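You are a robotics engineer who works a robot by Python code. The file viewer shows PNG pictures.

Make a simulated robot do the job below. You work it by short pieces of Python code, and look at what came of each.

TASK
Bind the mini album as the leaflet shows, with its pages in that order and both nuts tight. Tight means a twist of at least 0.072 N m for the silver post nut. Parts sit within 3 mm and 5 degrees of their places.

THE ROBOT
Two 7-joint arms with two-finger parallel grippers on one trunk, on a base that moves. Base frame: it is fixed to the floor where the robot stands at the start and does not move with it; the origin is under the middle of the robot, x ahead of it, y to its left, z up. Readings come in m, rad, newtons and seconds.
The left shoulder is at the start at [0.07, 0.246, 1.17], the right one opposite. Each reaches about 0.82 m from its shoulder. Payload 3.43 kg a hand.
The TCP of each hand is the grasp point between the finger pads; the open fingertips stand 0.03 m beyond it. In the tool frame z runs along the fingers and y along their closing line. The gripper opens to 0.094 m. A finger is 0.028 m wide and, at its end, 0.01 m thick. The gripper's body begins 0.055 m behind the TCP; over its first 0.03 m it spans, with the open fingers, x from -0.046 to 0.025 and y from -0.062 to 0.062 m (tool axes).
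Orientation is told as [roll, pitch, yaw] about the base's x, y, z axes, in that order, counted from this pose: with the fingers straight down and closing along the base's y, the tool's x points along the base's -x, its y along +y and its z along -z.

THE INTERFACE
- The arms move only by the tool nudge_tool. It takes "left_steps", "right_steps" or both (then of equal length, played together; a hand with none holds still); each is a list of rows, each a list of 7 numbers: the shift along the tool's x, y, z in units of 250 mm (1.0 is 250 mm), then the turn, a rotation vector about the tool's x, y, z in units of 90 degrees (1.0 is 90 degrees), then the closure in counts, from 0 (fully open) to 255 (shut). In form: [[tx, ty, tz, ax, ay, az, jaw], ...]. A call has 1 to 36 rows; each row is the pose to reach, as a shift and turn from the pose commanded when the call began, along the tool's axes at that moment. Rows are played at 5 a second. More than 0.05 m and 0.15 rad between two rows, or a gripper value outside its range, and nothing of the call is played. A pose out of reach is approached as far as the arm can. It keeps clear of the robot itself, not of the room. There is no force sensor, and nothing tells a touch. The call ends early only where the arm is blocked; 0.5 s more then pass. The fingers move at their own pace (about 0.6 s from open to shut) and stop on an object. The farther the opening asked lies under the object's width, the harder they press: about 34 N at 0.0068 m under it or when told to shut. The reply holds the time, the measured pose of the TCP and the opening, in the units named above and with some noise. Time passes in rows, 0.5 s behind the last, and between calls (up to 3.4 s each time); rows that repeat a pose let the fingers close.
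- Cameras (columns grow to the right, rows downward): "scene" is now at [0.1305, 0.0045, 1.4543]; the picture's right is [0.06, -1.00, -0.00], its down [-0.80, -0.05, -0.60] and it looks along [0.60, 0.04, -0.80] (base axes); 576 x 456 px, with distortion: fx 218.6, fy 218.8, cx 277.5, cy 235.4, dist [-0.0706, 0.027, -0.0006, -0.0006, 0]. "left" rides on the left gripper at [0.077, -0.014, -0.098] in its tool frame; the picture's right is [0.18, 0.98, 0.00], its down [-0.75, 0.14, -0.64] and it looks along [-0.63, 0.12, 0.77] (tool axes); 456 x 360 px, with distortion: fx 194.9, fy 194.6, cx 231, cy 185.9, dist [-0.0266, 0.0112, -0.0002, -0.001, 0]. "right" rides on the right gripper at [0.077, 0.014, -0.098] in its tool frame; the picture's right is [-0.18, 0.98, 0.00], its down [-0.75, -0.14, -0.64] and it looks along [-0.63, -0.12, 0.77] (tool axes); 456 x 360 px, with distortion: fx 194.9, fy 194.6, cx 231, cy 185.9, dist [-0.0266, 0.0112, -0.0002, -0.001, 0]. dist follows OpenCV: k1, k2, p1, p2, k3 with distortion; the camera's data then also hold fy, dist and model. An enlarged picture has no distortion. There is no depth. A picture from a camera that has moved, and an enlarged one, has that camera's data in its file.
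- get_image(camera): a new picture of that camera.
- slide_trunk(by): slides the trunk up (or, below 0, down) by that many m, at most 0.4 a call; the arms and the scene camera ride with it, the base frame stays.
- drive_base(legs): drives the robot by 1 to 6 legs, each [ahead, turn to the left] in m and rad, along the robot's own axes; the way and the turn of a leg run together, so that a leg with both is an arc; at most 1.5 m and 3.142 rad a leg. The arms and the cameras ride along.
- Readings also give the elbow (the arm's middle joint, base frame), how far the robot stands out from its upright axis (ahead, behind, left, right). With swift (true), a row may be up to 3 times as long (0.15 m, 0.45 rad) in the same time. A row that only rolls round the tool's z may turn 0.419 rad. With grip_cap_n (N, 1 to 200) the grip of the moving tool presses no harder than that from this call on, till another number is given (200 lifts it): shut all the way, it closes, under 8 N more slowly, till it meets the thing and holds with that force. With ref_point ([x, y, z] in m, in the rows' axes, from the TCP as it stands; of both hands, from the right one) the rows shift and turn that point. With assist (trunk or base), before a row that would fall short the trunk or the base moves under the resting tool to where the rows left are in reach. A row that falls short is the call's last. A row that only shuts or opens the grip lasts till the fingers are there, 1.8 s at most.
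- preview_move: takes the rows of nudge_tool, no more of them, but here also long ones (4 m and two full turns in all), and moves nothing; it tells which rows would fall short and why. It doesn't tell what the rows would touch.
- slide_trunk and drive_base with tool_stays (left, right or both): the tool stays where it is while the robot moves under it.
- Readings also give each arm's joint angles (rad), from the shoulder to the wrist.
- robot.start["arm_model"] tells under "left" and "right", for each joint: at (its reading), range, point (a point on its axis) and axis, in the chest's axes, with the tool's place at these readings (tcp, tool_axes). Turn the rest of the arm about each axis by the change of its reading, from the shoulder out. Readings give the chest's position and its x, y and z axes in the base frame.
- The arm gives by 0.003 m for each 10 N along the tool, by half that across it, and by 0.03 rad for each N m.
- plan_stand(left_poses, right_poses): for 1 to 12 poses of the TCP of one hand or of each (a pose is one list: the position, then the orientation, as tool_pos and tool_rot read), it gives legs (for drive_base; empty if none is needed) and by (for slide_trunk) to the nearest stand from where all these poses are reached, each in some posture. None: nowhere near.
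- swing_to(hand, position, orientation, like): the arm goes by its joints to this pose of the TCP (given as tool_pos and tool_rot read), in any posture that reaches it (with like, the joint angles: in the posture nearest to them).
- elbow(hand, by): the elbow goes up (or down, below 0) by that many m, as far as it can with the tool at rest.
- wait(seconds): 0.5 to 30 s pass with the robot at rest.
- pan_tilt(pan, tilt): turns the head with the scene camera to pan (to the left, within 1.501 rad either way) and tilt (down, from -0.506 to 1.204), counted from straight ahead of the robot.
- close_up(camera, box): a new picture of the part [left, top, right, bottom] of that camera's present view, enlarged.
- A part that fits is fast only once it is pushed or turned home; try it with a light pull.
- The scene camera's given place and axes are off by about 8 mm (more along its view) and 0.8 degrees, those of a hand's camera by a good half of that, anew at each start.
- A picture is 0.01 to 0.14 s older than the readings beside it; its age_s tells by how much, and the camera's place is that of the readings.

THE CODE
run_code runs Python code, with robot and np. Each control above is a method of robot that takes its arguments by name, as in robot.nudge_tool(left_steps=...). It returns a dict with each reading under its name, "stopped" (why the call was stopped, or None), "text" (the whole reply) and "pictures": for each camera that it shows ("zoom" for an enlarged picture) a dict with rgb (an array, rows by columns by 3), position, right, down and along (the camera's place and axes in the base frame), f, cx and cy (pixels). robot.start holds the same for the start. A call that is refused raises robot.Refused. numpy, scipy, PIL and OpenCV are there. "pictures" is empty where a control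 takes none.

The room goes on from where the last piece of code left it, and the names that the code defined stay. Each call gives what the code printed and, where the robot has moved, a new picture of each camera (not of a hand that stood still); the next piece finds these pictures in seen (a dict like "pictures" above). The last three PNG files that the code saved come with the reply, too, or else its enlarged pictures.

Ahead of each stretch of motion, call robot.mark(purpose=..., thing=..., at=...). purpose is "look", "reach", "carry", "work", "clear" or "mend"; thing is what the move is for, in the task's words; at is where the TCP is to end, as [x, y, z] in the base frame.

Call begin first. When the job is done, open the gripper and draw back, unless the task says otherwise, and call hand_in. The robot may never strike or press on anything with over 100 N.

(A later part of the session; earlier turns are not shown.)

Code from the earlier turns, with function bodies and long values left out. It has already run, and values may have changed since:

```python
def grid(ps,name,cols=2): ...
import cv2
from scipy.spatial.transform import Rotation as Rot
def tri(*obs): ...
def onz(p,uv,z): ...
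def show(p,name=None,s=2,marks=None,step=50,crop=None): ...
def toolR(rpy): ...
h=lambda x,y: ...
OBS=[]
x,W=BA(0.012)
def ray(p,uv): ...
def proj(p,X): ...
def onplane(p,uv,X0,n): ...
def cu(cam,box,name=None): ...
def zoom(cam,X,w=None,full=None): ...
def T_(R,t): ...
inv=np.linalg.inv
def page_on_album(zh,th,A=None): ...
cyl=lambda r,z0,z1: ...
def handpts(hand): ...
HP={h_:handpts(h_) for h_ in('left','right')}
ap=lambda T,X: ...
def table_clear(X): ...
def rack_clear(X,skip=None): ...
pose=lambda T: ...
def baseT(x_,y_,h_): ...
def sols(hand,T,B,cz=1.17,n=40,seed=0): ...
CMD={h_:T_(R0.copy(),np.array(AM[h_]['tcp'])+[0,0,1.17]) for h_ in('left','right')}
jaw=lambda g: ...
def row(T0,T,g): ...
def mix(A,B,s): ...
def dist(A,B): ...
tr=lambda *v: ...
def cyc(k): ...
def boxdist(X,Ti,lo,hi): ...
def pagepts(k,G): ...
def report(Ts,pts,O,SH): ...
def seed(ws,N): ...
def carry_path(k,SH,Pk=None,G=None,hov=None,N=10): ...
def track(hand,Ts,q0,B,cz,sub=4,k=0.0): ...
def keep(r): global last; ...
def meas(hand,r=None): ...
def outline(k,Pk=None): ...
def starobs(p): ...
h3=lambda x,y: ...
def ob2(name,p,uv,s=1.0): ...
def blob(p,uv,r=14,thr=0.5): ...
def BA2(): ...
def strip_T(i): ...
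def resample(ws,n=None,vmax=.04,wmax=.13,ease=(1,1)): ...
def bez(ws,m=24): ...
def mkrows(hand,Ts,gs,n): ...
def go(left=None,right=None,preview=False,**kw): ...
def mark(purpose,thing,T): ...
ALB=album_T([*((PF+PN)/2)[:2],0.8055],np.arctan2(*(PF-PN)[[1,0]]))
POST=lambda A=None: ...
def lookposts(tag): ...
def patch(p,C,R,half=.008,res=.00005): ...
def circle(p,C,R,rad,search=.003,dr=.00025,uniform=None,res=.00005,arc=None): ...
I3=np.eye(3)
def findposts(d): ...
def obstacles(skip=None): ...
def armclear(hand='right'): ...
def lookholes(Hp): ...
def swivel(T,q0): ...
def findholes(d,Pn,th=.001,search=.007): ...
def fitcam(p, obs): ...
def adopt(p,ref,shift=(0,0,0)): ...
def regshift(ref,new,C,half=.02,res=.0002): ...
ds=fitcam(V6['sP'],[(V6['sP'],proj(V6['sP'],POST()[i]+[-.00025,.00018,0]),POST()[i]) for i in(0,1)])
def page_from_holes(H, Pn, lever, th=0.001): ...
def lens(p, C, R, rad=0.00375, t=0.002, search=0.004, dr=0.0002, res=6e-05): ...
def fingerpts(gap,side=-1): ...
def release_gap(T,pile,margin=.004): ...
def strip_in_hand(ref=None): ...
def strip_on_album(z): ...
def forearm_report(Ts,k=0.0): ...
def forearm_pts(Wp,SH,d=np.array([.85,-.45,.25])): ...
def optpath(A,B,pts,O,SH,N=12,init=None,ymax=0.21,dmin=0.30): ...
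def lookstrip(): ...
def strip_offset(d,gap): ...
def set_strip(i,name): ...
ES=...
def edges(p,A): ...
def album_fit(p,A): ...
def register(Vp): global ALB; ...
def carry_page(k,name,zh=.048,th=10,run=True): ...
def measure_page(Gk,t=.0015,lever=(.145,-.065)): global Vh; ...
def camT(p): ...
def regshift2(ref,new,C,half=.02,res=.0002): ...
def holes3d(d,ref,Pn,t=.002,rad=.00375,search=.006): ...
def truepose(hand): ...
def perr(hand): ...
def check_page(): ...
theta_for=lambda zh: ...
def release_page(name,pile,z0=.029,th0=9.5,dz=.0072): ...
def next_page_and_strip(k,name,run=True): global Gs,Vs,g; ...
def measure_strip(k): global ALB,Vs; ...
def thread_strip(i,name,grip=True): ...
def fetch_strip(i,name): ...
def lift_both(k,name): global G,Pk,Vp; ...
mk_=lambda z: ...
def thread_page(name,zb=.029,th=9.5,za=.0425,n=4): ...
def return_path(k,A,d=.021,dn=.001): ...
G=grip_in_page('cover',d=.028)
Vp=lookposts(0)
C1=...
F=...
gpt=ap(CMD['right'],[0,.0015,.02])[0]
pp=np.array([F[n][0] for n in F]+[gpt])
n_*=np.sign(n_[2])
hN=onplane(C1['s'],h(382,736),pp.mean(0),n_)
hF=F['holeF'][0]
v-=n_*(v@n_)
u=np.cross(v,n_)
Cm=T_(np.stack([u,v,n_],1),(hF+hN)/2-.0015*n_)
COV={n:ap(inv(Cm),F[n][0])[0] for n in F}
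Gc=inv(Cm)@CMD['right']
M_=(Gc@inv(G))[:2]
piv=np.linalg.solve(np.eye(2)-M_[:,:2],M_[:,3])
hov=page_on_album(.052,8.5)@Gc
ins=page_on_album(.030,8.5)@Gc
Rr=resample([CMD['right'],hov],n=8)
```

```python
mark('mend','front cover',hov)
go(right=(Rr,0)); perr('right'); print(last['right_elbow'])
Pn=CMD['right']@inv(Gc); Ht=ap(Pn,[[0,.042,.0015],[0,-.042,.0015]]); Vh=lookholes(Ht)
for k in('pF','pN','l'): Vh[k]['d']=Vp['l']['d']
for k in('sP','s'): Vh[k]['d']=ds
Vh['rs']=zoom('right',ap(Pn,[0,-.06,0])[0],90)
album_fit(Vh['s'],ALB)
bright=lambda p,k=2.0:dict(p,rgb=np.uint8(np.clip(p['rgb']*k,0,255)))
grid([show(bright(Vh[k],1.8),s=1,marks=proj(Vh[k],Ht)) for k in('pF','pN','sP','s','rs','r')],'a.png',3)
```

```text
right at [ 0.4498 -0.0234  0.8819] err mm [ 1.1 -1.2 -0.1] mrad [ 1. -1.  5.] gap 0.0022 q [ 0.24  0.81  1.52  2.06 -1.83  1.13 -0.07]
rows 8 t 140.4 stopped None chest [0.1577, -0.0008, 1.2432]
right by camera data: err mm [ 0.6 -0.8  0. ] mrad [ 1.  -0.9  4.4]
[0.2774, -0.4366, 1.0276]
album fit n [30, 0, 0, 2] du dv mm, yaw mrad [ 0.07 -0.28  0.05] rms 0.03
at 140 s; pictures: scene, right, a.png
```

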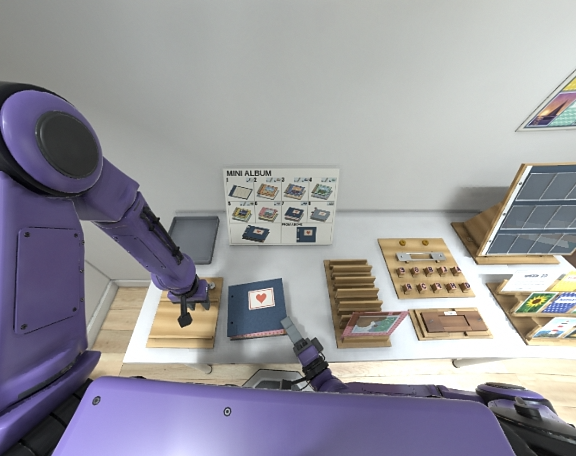

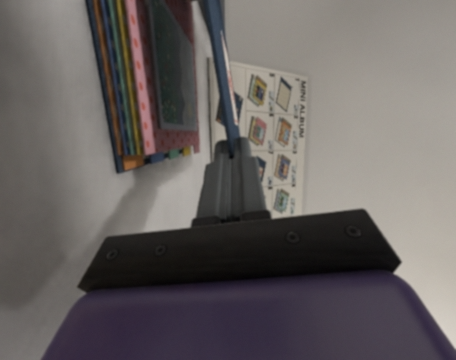

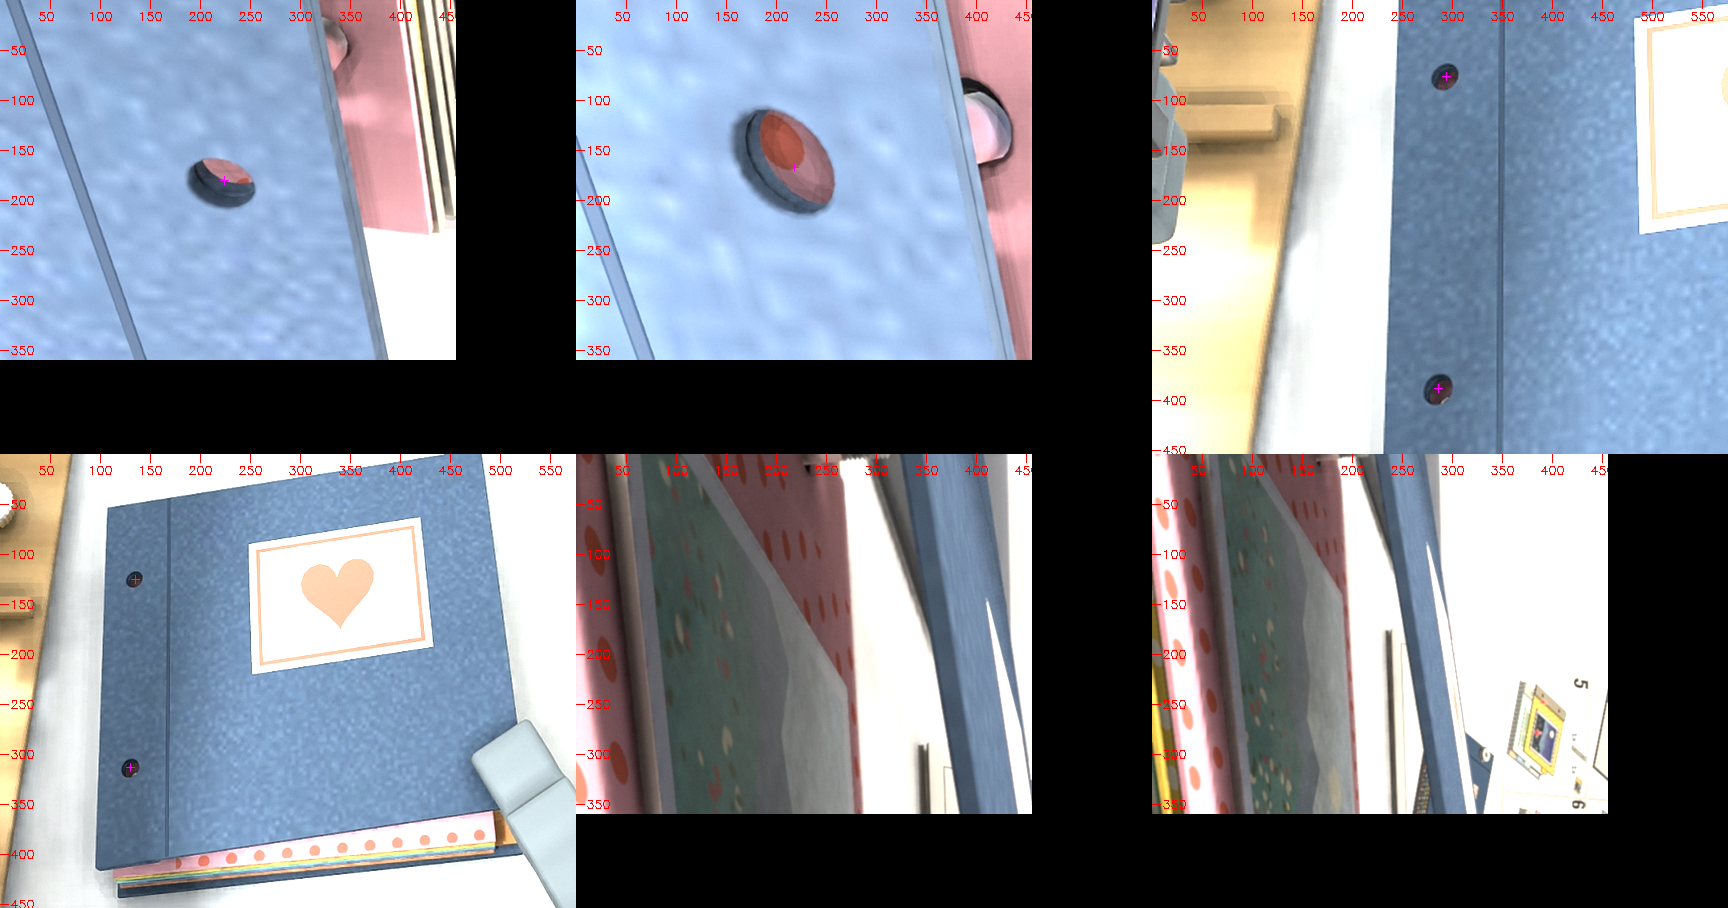

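```python
def cover_holes(Vh,Pn):
    Ht=ap(Pn,[[0,.042,.0015],[0,-.042,.0015]]); H=[];vis=[]
    for i,k in enumerate(('pF','pN')):
        l_=bright(dict(Vh[k],d=Vp['l']['d'])); s_=bright(dict(Vh['sP'],d=ds))
        a=circle(l_,Ht[i],Pn[:3,:3],.00385,.003,.0002,'out'); b=circle(s_,Ht[i],Pn[:3,:3],.00385,.003,.0003,'out'); vis+=[a[2],b[2]]
        X,e=tri((l_,a[0]),(s_,b[0])); o,dd=ray(s_,b[0]); X=o+dd*((X-o)@dd); H.append(X); print(k,'rim-post mm',((X-POST()[i])*1000).round(2),e)
    return np.array(H),vis
H,vis=cover_holes(Vh,Pn); print(np.linalg.norm(H[0]-H[1]))
Pm=page_from_holes(H,Pn,(.155,-.07),.0015); D=inv(Pn)@Pm; print((D[:3,3]*1000).round(1),np.degrees(Rot.from_matrix(D[:3,:3]).as_rotvec()).round(2))
for t_ in(.004,.0045,.005,.0055,.006):
    r_=[lens(bright(Vh[k]),ap(Pm,[0,s_,.0015-t_/2])[0],Pm[:3,:3],.00385,t_,.0003) for k,s_ in(('pF',.042),('pN',-.042))]; print(t_,[round(a[3],2) for a in r_])
    if t_==.0055: vis+=[a[2] for a in r_]
grid(vis,'a.png',4)
```

```text
pF rim-post mm [-0.76  0.37 17.41] [0.0001, 0.0001]
pN rim-post mm [-0.64  0.04 17.15] [0.0001, 0.0001]
0.08392828819671891
[ 0.1 -0.7  1.2] [0.21 0.35 0.2 ]
0.004 [np.float64(6.72), np.float64(9.4)]
0.0045 [np.float64(6.39), np.float64(8.68)]
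0.005 [np.float64(7.95), np.float64(8.99)]
0.0055 [np.float64(10.15), np.float64(9.9)]
0.006 [np.float64(8.4), np.float64(10.13)]
at 140 s; pictures: a.png
```

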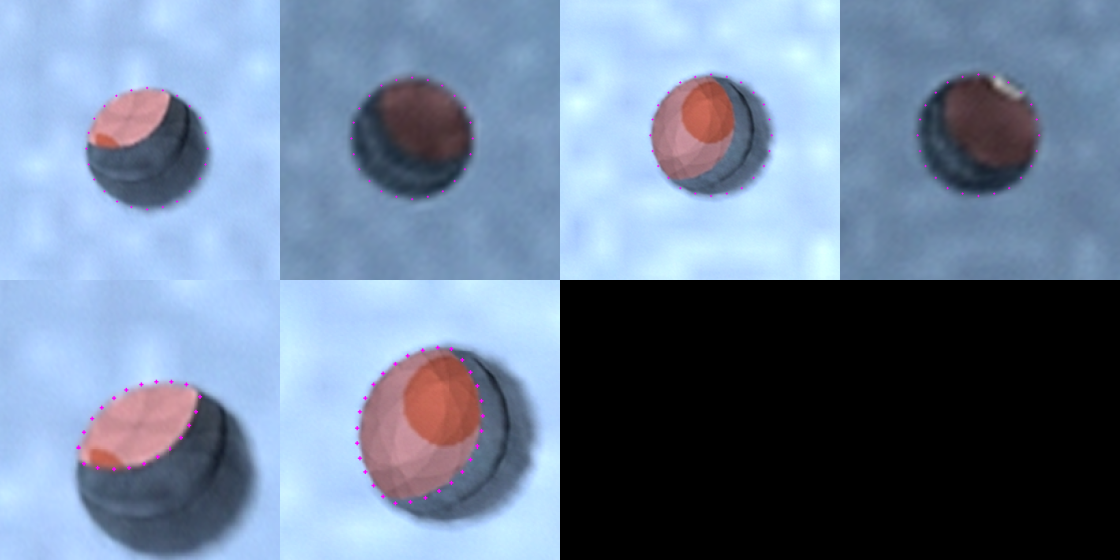

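```python
Pm=Pm@tr(0,0,-.0014)
Gm=inv(Pm)@mix(CMD['right'],truepose('right'),.6)
Ta=page_on_album(.0445,8.2)@Gm; Tb=page_on_album(.0295,8.2)@Gm; A=CMD['right']
print('body over table %.4f'%(table_clear(ap(Tb,HP['right']))-.002))
mark('carry','front cover',Tb)
go(right=([mix(A,Ta,.4),mix(A,Ta,.8),Ta,Ta]+resample([Ta,Tb],n=6),0)); perr('right')
Pn=CMD['right']@inv(Gm); d=lookholes(ap(Pn,[[0,.042,.003],[0,-.042,.003]])); album_fit(d['s'],ALB)
grid([show(bright(d[k],1.5),s=1) for k in('pF','pN','s','r')],'a.png',2)
```

```text
body over table 0.0084
right at [ 0.4502 -0.0216  0.8602] err mm [1.2 0.6 0.1] mrad [ 2. -2.  1.] gap 0.0022 q [ 0.24  0.77  1.5   1.97 -1.87  1.15 -0.02]
rows 10 t 142.8 stopped None chest [0.1578, -0.0008, 1.2432]
right by camera data: err mm [0.5 0.1 0.2] mrad [ 1.6  0.3 -1.3]
album fit n [29, 0, 17, 1] du dv mm, yaw mrad [ 2.16 -0.13 -0.74] rms 0.03
at 143 s; pictures: scene, right, a.png
```

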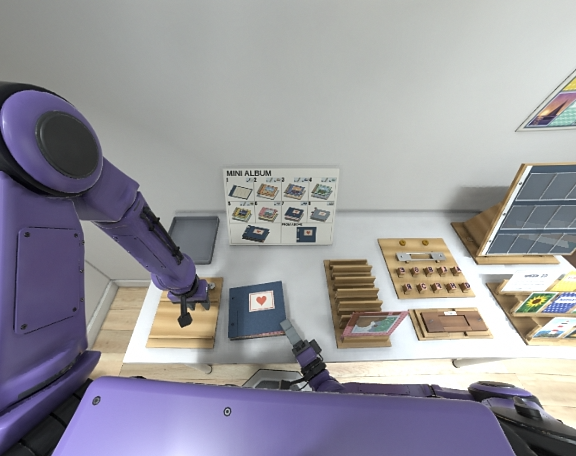

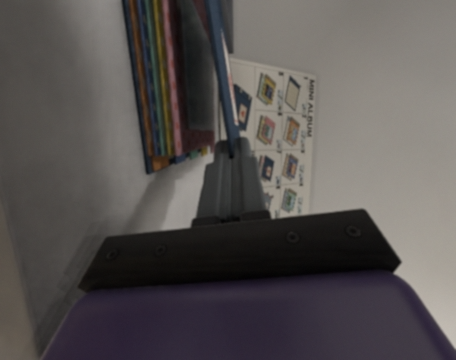

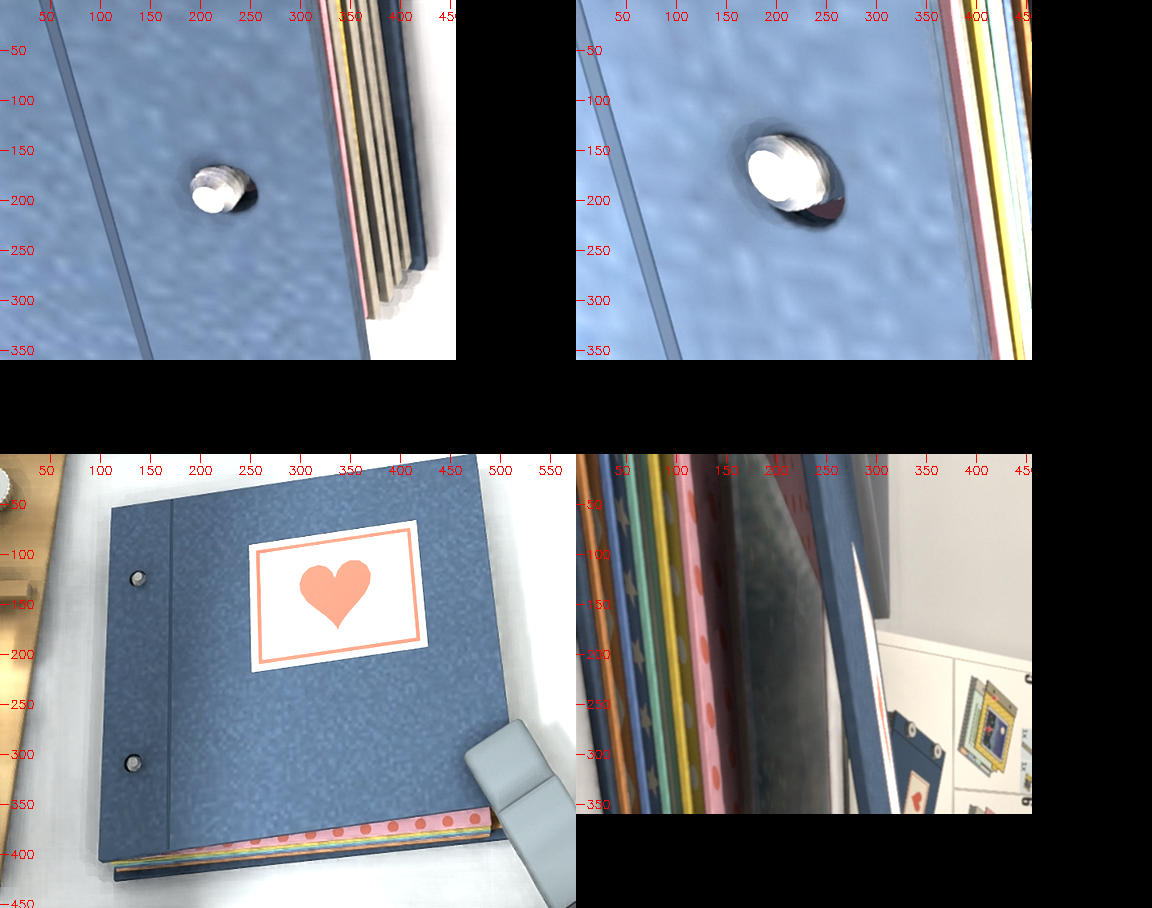

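```python
A=CMD['right']; gp=release_gap(A,.0195,.004); print(gp)
out=A@tr(0,0,-.042)
mark('clear','front cover',out)
go(right=([A,A,A]+resample([A,out],n=5),[gp*.4,gp*.75]+[gp]*6))
Vc=lookposts(0); Vc['s']=zoom('scene',ap(ALB,[.07,0,0])[0],80); Vc['r']=cu('right',[60,0,290,182])
grid([show(Vc[k],s=1,marks=proj(Vc[k],POST())) for k in('pF','pN','sP','s','r','l')],'a.png',3)
```

```text
0.01799999999999996
right at [ 0.4138 -0.0443  0.8631] err mm [-0.3  1.1  0.5] mrad [-1.  0.  0.] gap 0.0176 q [ 0.18  0.85  1.47  2.03 -1.98  1.21 -0.02]
rows 8 t 145.5 stopped None chest [0.1578, -0.0009, 1.2434]
at 145 s; pictures: scene, right, a.png
```

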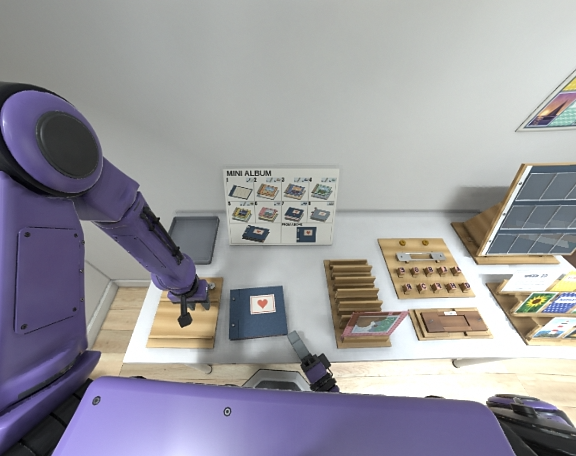

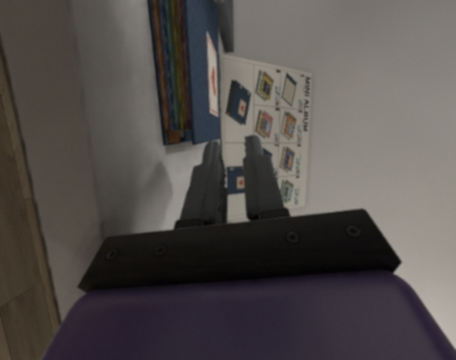

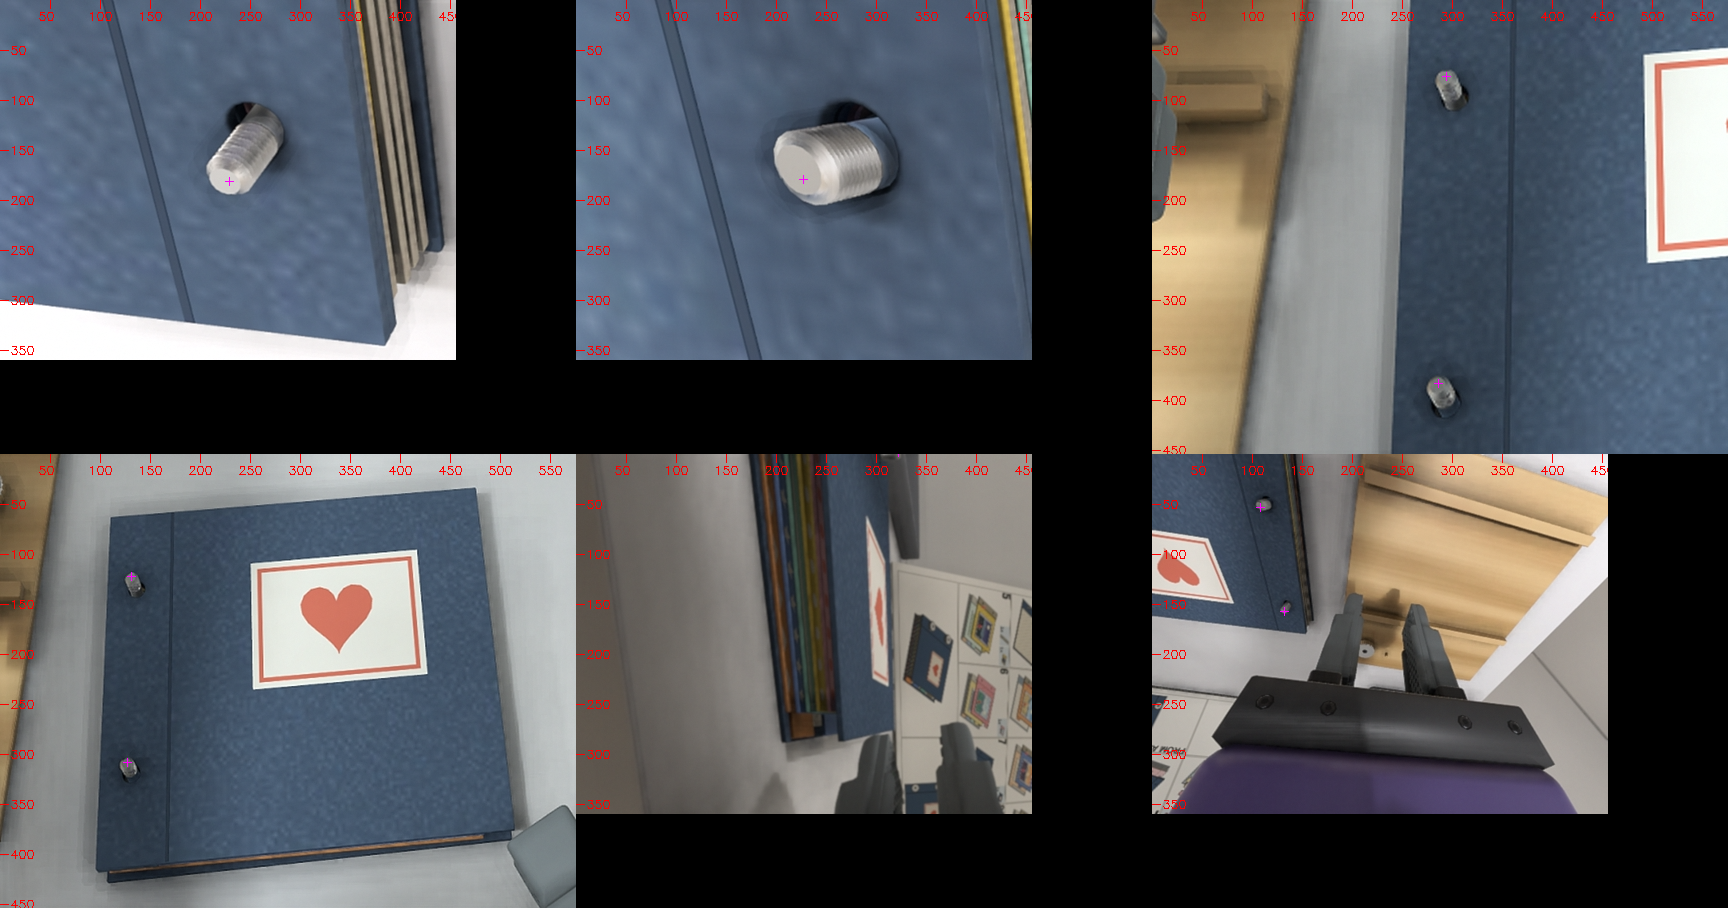

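```python
ES_all=list(ES)
def posts_now(Vc):
    # posts from the tips in the left camera, and the cover's height from its label
    out=[];vis=[]
    for i,k in enumerate(('pF','pN')):
        a=circle(dict(Vc[k],d=Vp['l']['d']),POST()[i],I3,.0018,.003,.0002,'in'); out.append(a[1]); vis+=[a[2],cv2.resize(patch(dict(Vc['sP'],d=ds),POST()[i],I3,.005)[0],(280,280))]
    print('tips - POST',(np.array(out)-POST())*1000); return vis
grid(posts_now(Vc),'b.png',4)
sC=dict(Vc['s'],d=ds); lC=dict(Vc['l'],d=Vp['l']['d'])
print('cover top',tri((sC,(250,563-454)),(lC,(1233-1152,603-454))),tri((sC,(111,517-454)),(dict(Vc['pF'],d=Vp['l']['d']),(385,345))))
CT=.0248
def press_pose(u,v,phi,pitch,dz=0):
    f,p_=np.radians([phi,pitch]); hz=np.array([-np.cos(f),np.sin(f),0]); z=hz*np.cos(p_)-np.array([0,0,np.sin(p_)]); y=hz*np.sin(p_)+np.array([0,0,np.cos(p_)])
    R=np.stack([np.cross(y,z),y,z],1); low=min((R@q)[2] for q in([0,-.009,.029],[0,-.018,.011]))
    return ALB@T_(R,np.array([u,v,0])-np.r_[(R@[0,-.009,.029])[:2],0]+[0,0,CT-low+dz])
fr=robot.get_image(camera='right')['pictures']['right']; fr['cam']='right'
def simcam(hand,T,f):
    C_=T@globals()['MNT_'+hand]; return dict(f,position=C_[:3,3],right=C_[:3,0],down=C_[:3,1],along=C_[:3,2])
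for u,v,phi,pit in((.125,-.045,35,30),(.115,-.045,35,30),(.11,-.045,38,32),(.11,-.04,32,32),(.10,-.045,35,35)):
    T=press_pose(u,v,phi,pit); X=ap(T,HP['right']); O=obstacles()
    rad=[np.linalg.norm((X-p_)[:,:2],axis=1) for p_ in POST()]
    print(u,v,phi,pit,'stain %.3f'%boxdist(X,*O[0][:3]).min(),'rack %.3f'%boxdist(X,*O[2][:3]).min(),'low %.3f'%X[:,2].min(),'radius from posts',[round(r_.min(),3) for r_ in rad],[round(r_[X[:,2]>.915].min(),3) for r_ in rad],proj(simcam('right',T,fr),POST()).round(0).tolist())
def nutT(xy,z,yaw): return T_(toolR([0,0,yaw]),[xy[0],xy[1],z])
for post in POST():
  for y0,y1 in((2.8,-2.6),(4.0,-3.0),(5.0,-1.5)):
    Ts=[nutT(post,.90,a) for a in np.linspace(.1,y0,6)[1:]]+[nutT(post,.876,a) for a in np.linspace(y0,y1,12)]
    try: print(y0,y1,robot.preview_move(left_steps=[row(CMD['left'],T,.03) for T in Ts])['text'])
    except robot.Refused as e: print(y0,y1,'refused',e)
```

```text
tips - POST [[ 0.4   0.    0.  ]
 [ 0.05 -0.05  0.  ]]
cover top (array([0.5606, 0.1096, 0.8305]), [0.0001, 0.0001]) (array([0.5808, 0.1811, 0.8296]), [0.0002, 0.0002])
0.125 -0.045 35 30 stain 0.012 rack 0.044 low 0.837 radius from posts [np.float64(0.196), np.float64(0.153)] [np.float64(0.196), np.float64(0.153)] [[296.0, 90.0], [283.0, 23.0]]
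0.115 -0.045 35 30 stain 0.018 rack 0.050 low 0.837 radius from posts [np.float64(0.187), np.float64(0.144)] [np.float64(0.187), np.float64(0.144)] [[294.0, 98.0], [279.0, 33.0]]
0.11 -0.045 38 32 stain 0.032 rack 0.062 low 0.840 radius from posts [np.float64(0.18), np.float64(0.134)] [np.float64(0.18), np.float64(0.134)] [[297.0, 95.0], [280.0, 31.0]]
0.11 -0.04 32 32 stain 0.010 rack 0.057 low 0.840 radius from posts [np.float64(0.177), np.float64(0.136)] [np.float64(0.177), np.float64(0.136)] [[296.0, 105.0], [281.0, 38.0]]
0.1 -0.045 35 35 stain 0.031 rack 0.075 low 0.845 radius from posts [np.float64(0.167), np.float64(0.122)] [np.float64(0.167), np.float64(0.122)] [[300.0, 109.0], [282.0, 47.0]]
2.8 -2.6 every row is in reach
4.0 -3.0 every row is in reach
5.0 -1.5 every row is in reach
2.8 -2.6 every row is in reach
4.0 -3.0 every row is in reach
5.0 -1.5 every row is in reach
at 145 s; pictures: scene, b.png
```

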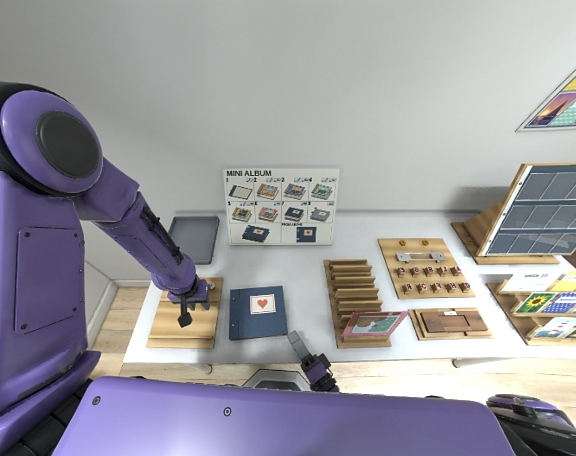

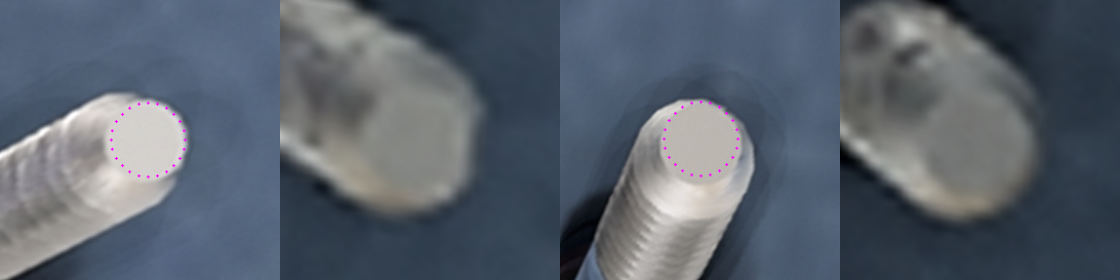

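```python
N1=W['nut1'].copy(); N2=W['nut2'].copy(); print(N1,N2)
V20={'n':zoom('left',N1,56)}; V20['pF']=Vc['pF']; V20['pN']=Vc['pN']
for k in V20: V20[k]['t']=20
Tpress=press_pose(.112,-.045,38,32,-.0005); A=CMD['right']
Rr=resample(bez([A,tr(0,0,.045)@A,tr(0,0,.035)@Tpress,tr(0,0,.008)@Tpress]),n=12)+resample([tr(0,0,.008)@Tpress,Tpress],n=4)
print('lowest finger over cover',[round(float(ap(inv(ALB),ap(T,fingerpts(.002)))[:,2].min()-CT),3) for T in Rr])
YAW0=2.6
hovN=nutT(N1,N1[2]+.022+.016,YAW0)
Ll=resample([CMD['left'],nutT((CMD['left'][:3,3]+N1)/2,.90,1.35),hovN],wmax=.145)
mark('reach','first post nut',nutT(N1,N1[2]+.022,YAW0))
go(left=(Ll,.036),right=(Rr,0)); perr('left'); perr('right'); print(last['right_elbow'],armclear())
V21={'n':zoom('left',N1,64),'l':cu('left',[0,0,456,360]),'s':zoom('scene',ap(ALB,[.07,0,0])[0],80),'r':cu('right',[200,0,380,142])}
grid([show(V21[k],s=1,marks=proj(V21[k],np.vstack([N1,N2,POST()]))) for k in V21]+[show(V20['n'],s=1,marks=proj(V20['n'],N1))],'a.png',3)
```

```text
[0.596  0.2534 0.8208] [0.5868 0.3457 0.8208]
lowest finger over cover [0.015, 0.025, 0.031, 0.034, 0.035, 0.034, 0.032, 0.029, 0.023, 0.016, 0.009, 0.005, 0.004, 0.001, -0.002, -0.003]
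left at [0.5963 0.2518 0.8585] err mm [ 0.3 -1.6 -0.3] mrad [-2.  3. -4.] gap 0.0359 q [ 2.09 -0.25 -0.18  1.89  1.04 -0.4   1.92]
right at [0.4685 0.0211 0.8538] err mm [ 0.9 -0.4  1. ] mrad [-1. -7.  1.] gap 0.0001 q [ 0.74  0.79  1.35  2.14 -0.51  0.62 -0.58]
rows 21 t 150.2 stopped None chest [0.1579, -0.0009, 1.2426]
left by camera data: err mm [ 0.4 -1.  -0.6] mrad [ 0.2  2.7 -3.7]
right by camera data: err mm [-0.1  0.1  1.1] mrad [-0.4 -4.9 -0.1]
[0.3703, -0.4334, 1.0717] 0.07098833732689053
at 150 s; pictures: scene, right, left, a.png
```

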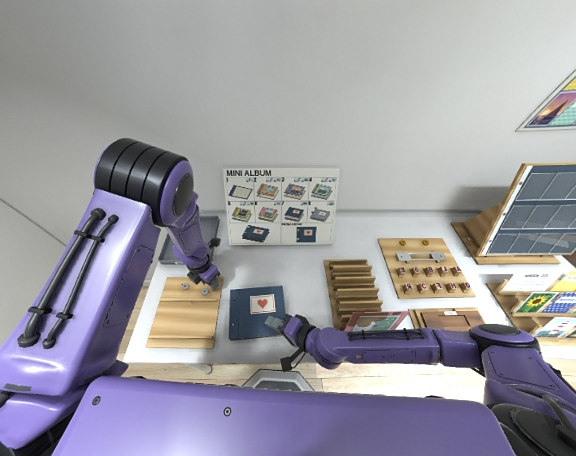

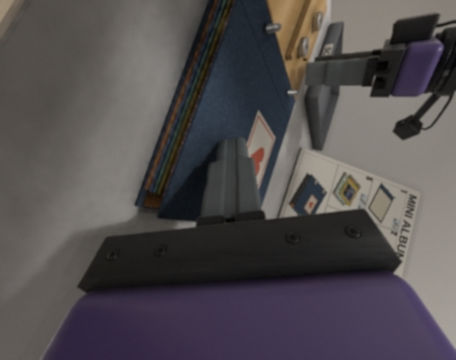

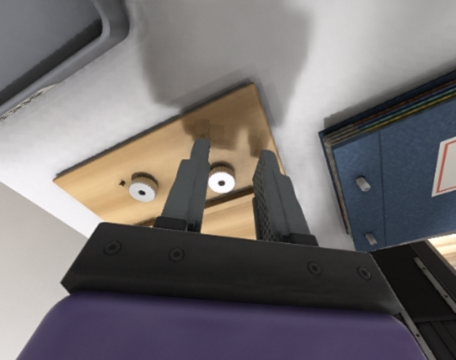

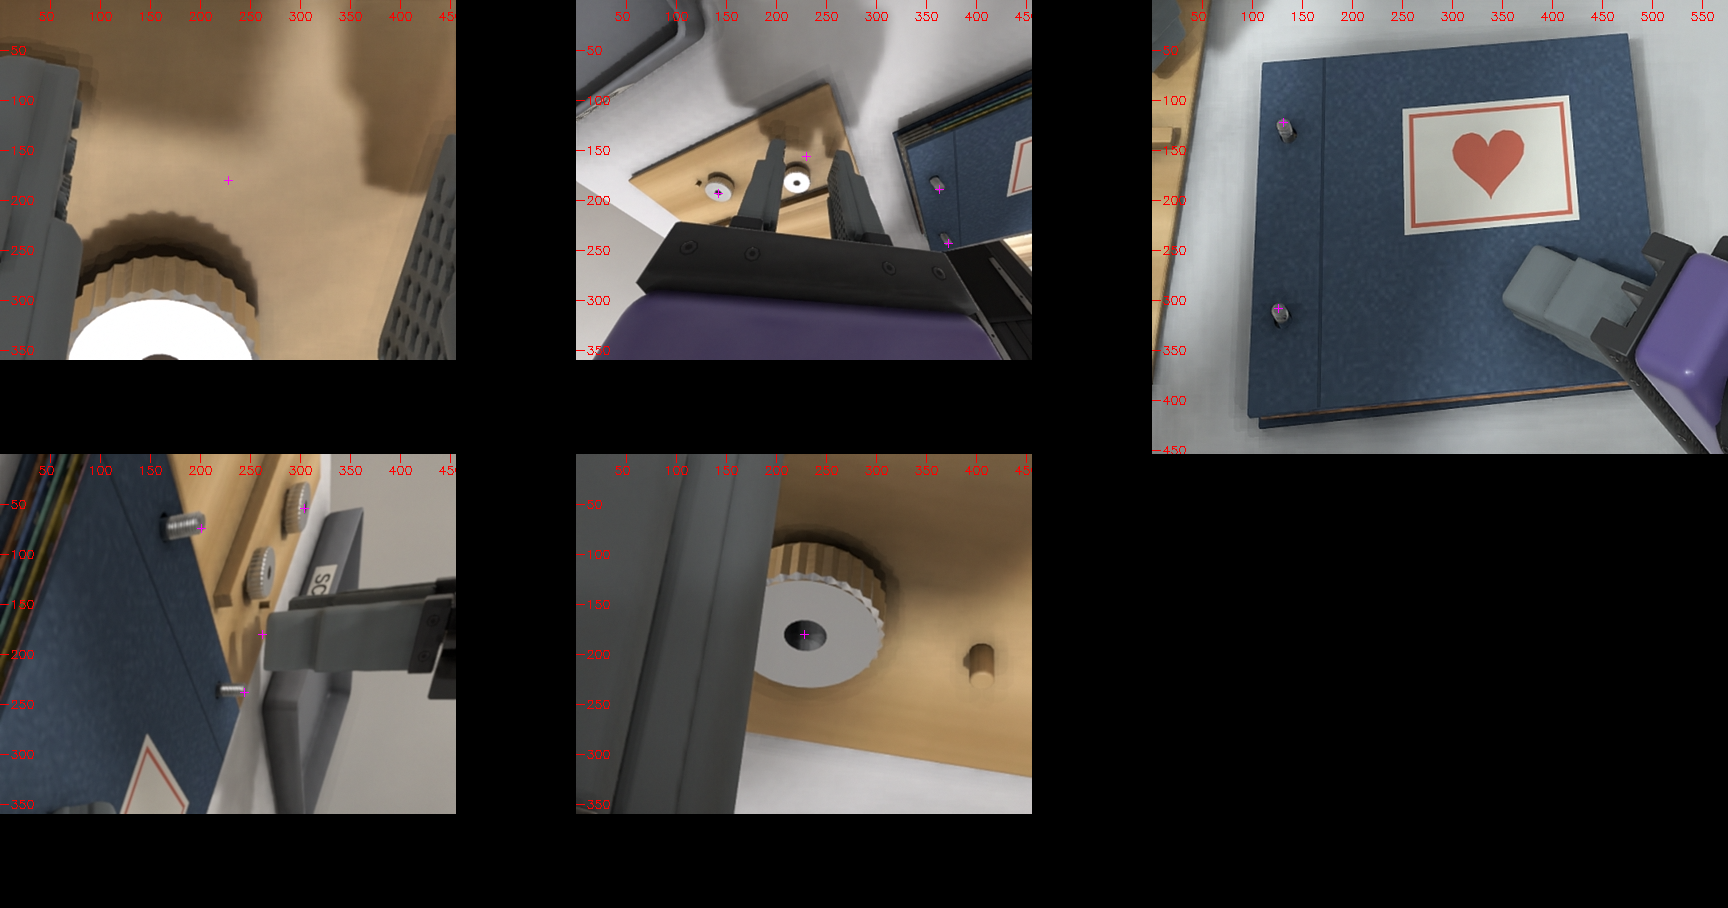

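```python
Ng=onz(V21['l'],(797-576,183),.8208); print(Ng)
V21['n']=zoom('left',Ng,72); V21['sn']=zoom('scene',(Ng+N2)/2,60); V21['rn']=zoom('right',Ng,60); V21['n2']=zoom('left',N2,72)
V21['pF']=zoom('left',POST()[0],60); V21['pN']=zoom('left',POST()[1],60)
for k in V21: V21[k]['t']=21
grid([show(V21[k],s=1,marks=proj(V21[k],np.vstack([Ng,N1,N2,POST()]))) for k in('n','sn','rn','n2','pF','pN')],'a.png',3)
```

```text
[0.5724 0.271  0.8208]
at 150 s; pictures: a.png
```

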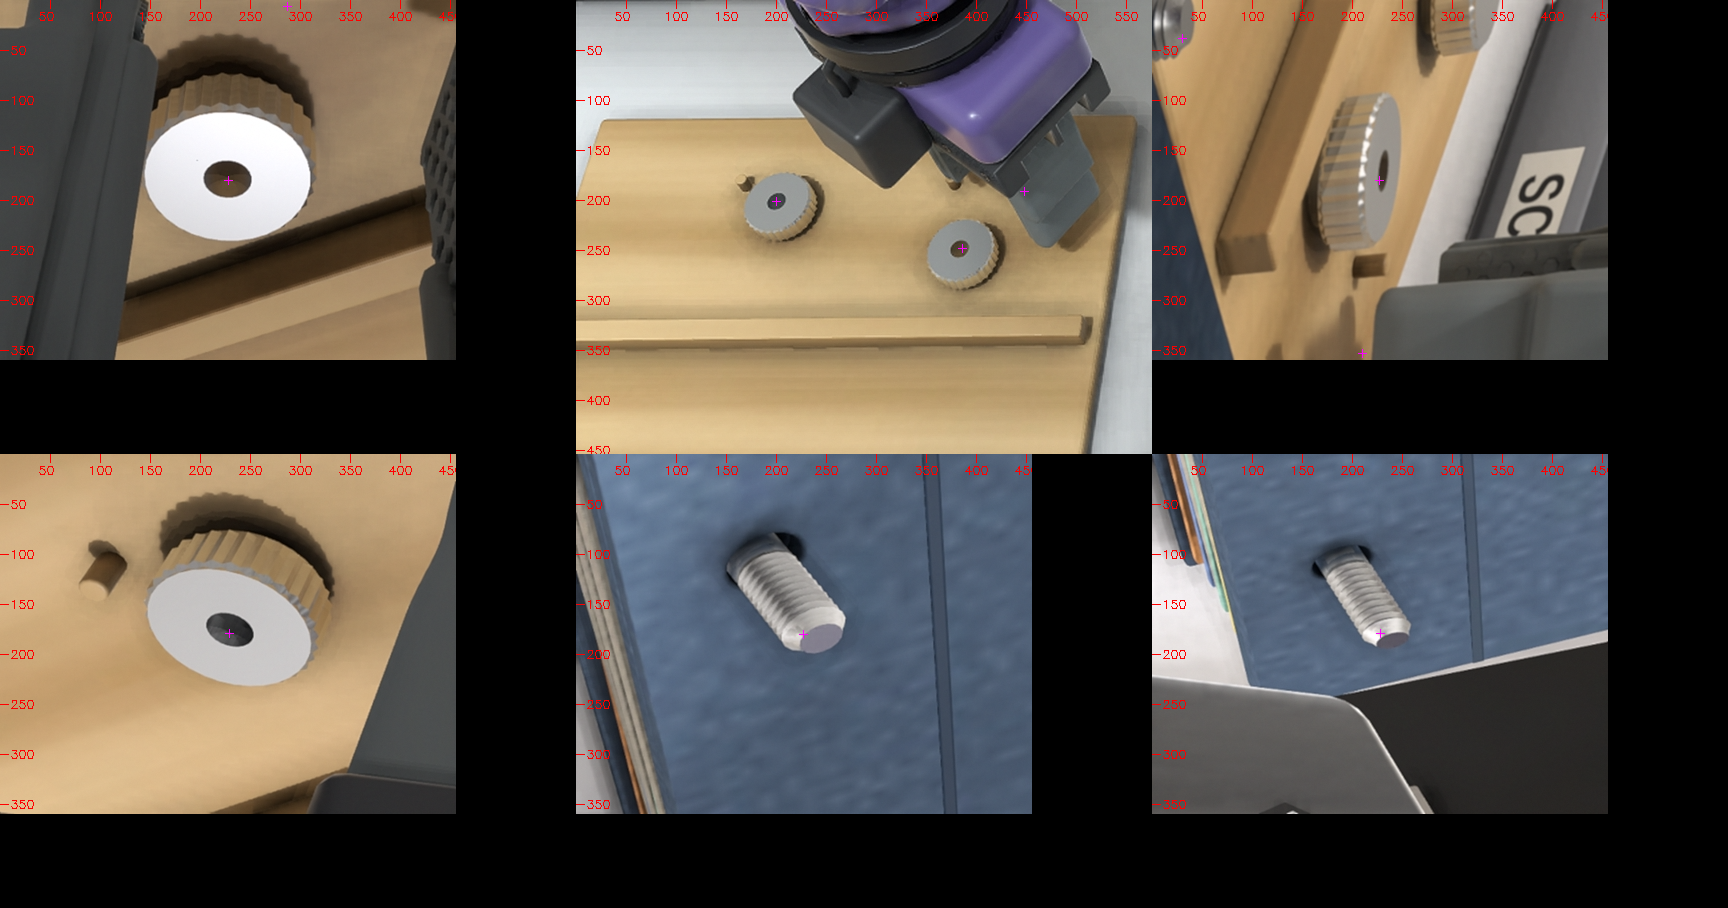

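```python
V21['rF']=zoom('right',POST()[0],56); V21['rN']=zoom('right',POST()[1],56); V21['sP']=zoom('scene',POST().mean(0),48)
for k in V21: V21[k]['t']=21
vis=[]
def addc(name,p,C,rad,search,s=1.0,uni='in',dr=.0002):
    a=circle(p,C,I3,rad,search,dr,uni); ob2(name,p,a[0],s); vis.append(a[2]); return a
n0=len(OBS)
for V in(V20,V21):
    addc('tipF',V['pF'],POST()[0],.00185,.004,1.5); addc('tipN',V['pN'],POST()[1],.00185,.004,1.5)
addc('tipF',V21['rF'],POST()[0],.00185,.005,2); addc('tipN',V21['rN'],POST()[1],.00185,.005,2)
addc('nut1',V20['n'],N1,.003,.003,1.5,'out'); addc('nut1b',V21['n'],Ng,.003,.003,1.5,'out'); addc('nut1b',V21['sn'],Ng,.003,.003,1,'out',.0003)
addc('nut2',V21['n2'],N2,.003,.003,1.5,'out'); addc('nut2',V21['sn'],N2,.003,.003,1,'out',.0003)
ob2('nut1b',V21['rn'],(1384-1152,169),2)
grid(vis,'a.png',4)
grid([show(V21[k],s=2,marks=proj(V21[k],np.vstack([POST()]+[o[2]*0+0 if 0 else POST()[0] for o in OBS[:1]]))) for k in('rF','rN')],'b.png',2)
```

```text
at 150 s; pictures: a.png, b.png
```

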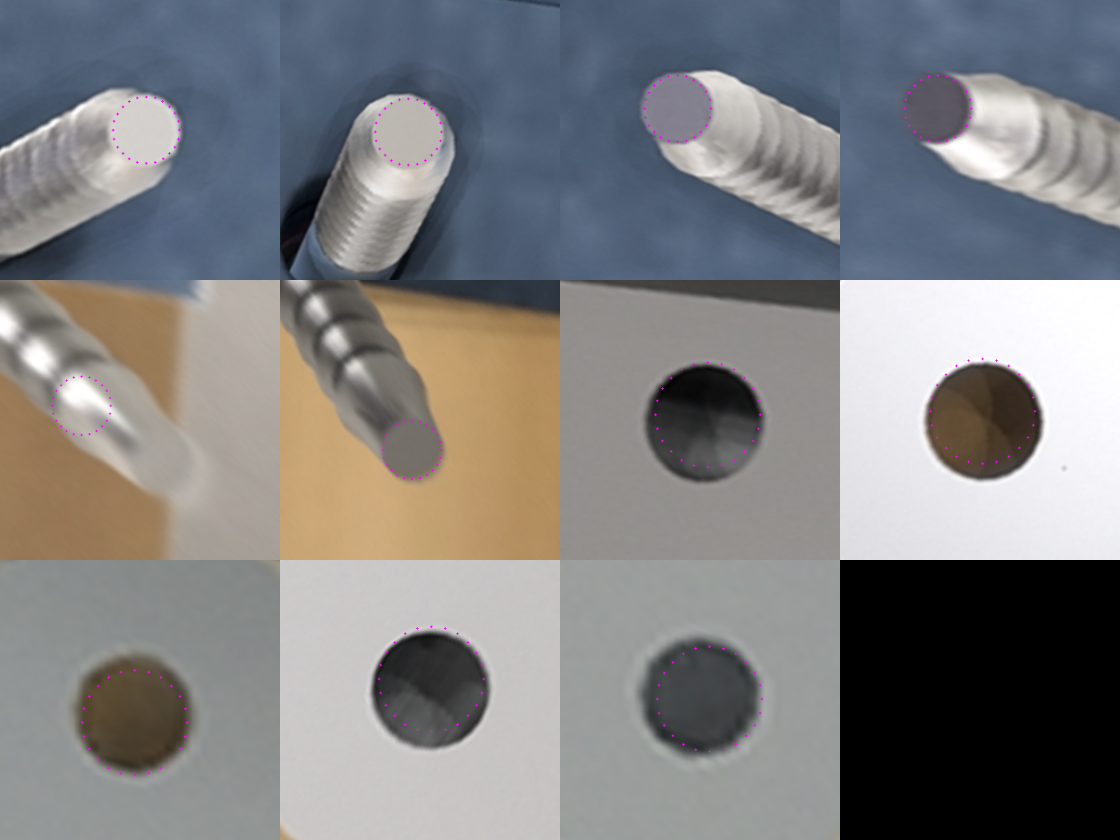

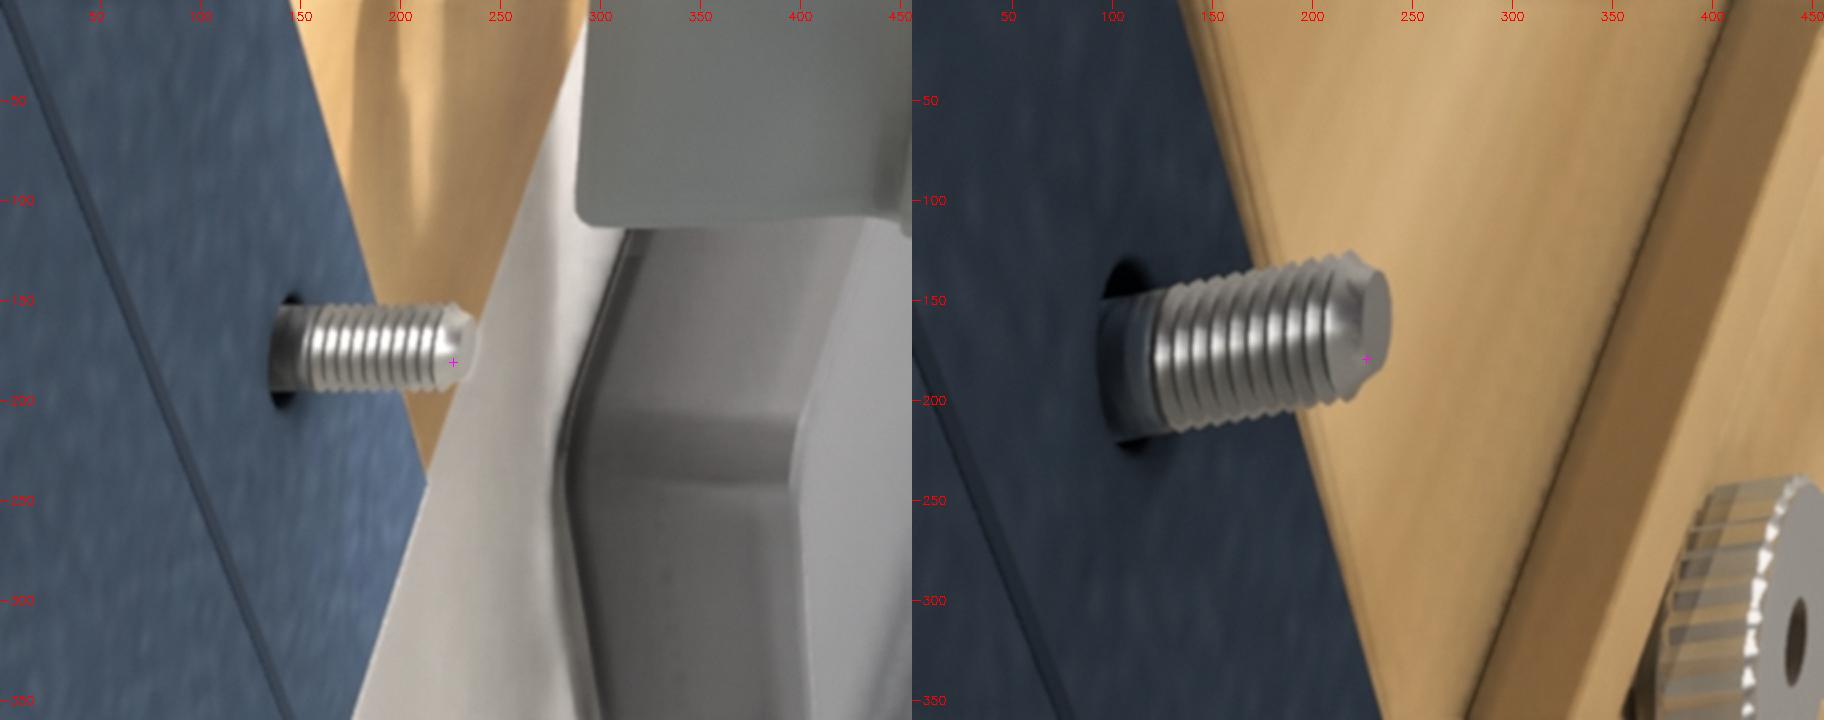

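```python
del OBS[n0:]; vis=[]
for V in(V20,V21):
    addc('tipF',V['pF'],POST()[0],.00185,.004,1.5); addc('tipN',V['pN'],POST()[1],.00185,.004,1.5)
ob2('tipF',V21['rF'],h(467,346),2); addc('tipN',V21['rN'],POST()[1],.00185,.005,2)
vis=[]
addc('nut1',V20['n'],N1,.00335,.003,1.5,'out'); addc('nut1b',V21['n'],Ng,.00335,.003,1.5,'out'); addc('nut1b',V21['sn'],Ng,.00335,.003,.7,'out',.0003)
addc('nut2',V21['n2'],N2,.00335,.003,1.5,'out'); addc('nut2',V21['sn'],N2,.00335,.003,.7,'out',.0003)
ob2('nut1b',V21['rn'],(1384-1152,169),2)
def scene_tip(p,X):
    d=X-ray(p,(0,0))[0]; a0=np.arctan2(d[1],d[0])
    return circle(p,X-[0,0,.0014],I3,.003,.002,.0003,None,arc=a0+np.linspace(-1.5,1.5,30))
for i,n in enumerate(('tipF','tipN')):
    a=scene_tip(V21['sP'],POST()[i]); vis.append(a[2]); ob2(n,V21['sP'],proj(V21['sP'],a[1]+[0,0,.0014]),1.0); print(n,(a[1]-POST()[i])*1000)
grid(vis,'a.png',4)
x3,W3=BA2()
for n in('tipF','tipN','nut1','nut1b','nut2','bcFR'): print(n,W3[n])
print(POST())
```

```text
tipF [-0.35  0.15 -1.4 ]
tipN [-0.55  0.2  -1.4 ]
cost 57.396183232157284 951
[[-0.0033  0.0029 -0.0101  0.0132  0.0061 -0.002 ]
 [-0.0004 -0.0022  0.0011 -0.0001 -0.0011 -0.0056]
 [-0.0025  0.0019 -0.0015 -0.0102  0.0031 -0.0095]]
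[[0.0011 0.0013 0.0013 0.0016 0.0016 0.0013]
 [0.0005 0.0009 0.001  0.0018 0.0017 0.0014]
 [0.0007 0.001  0.0011 0.0018 0.0019 0.0022]]
album [0.5612 0.1413 0.8045 0.1634] [11.9987 11.9935] [0.6062 0.3398 1.272  1.0974 0.0164 0.0187] screw [ 0.0251  0.0389  0.0215 -0.0654]
('left', 0) [-0.4751 -0.3206 -0.1862  0.1265 -0.2199 -0.1319]
('left', 1) [ 0.8832 -0.2317 -0.2225  0.2897  0.5639  0.0705]
('left', 2) [-0.4963  0.9594  0.8753 -0.6119 -0.2466 -0.085 ]
('left', 3) [ 0.3049  0.015  -0.0979  0.0374  0.1622  0.1408]
('left', 20) [ 0.0226 -0.3766 -0.2454  0.2323  0.1077 -0.1055]
('left', 21) [-0.5025  0.4089  0.6066  0.0256 -0.3198  0.0712]
('right', 0) [-0.1647  0.1159  0.1079  0.2075  0.0212 -0.1272]
('right', 2) [ 0.7227 -0.2064 -0.9293  0.2345  0.4135 -0.0032]
('right', 3) [-0.2833 -0.233   0.0823 -0.1741 -0.0953 -0.1536]
('right', 21) [-0.0278  0.3657  0.3938 -0.3117 -0.2801 -0.0196]
('scene', 0) [ 0.0718 -0.1115  0.1523 -0.1015 -0.0658 -0.2831]
('scene', 1) [ 0.028  -0.0208 -0.0333 -0.0531  0.0744  0.0006]
('scene', 2) [-0.1384  0.1899  0.0216  0.2718  0.0256  0.244 ]
('scene', 3) [-0.0686  0.0654 -0.0842 -0.0081 -0.0391  0.0879]
('scene', 21) [ 0.0705 -0.0347 -0.1413  0.0133 -0.0828 -0.075 ]
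tipF [0.5452 0.1628 0.8437]
tipN [0.462  0.1499 0.8435]
nut1 [0.596  0.2535 0.8205]
nut1b [0.5721 0.272  0.8208]
nut2 [0.5869 0.3458 0.8205]
bcFR [0.6052 0.0033 0.8043]
[[0.5459 0.1629 0.8429]
 [0.4629 0.1499 0.8429]]
at 150 s; pictures: a.png
```

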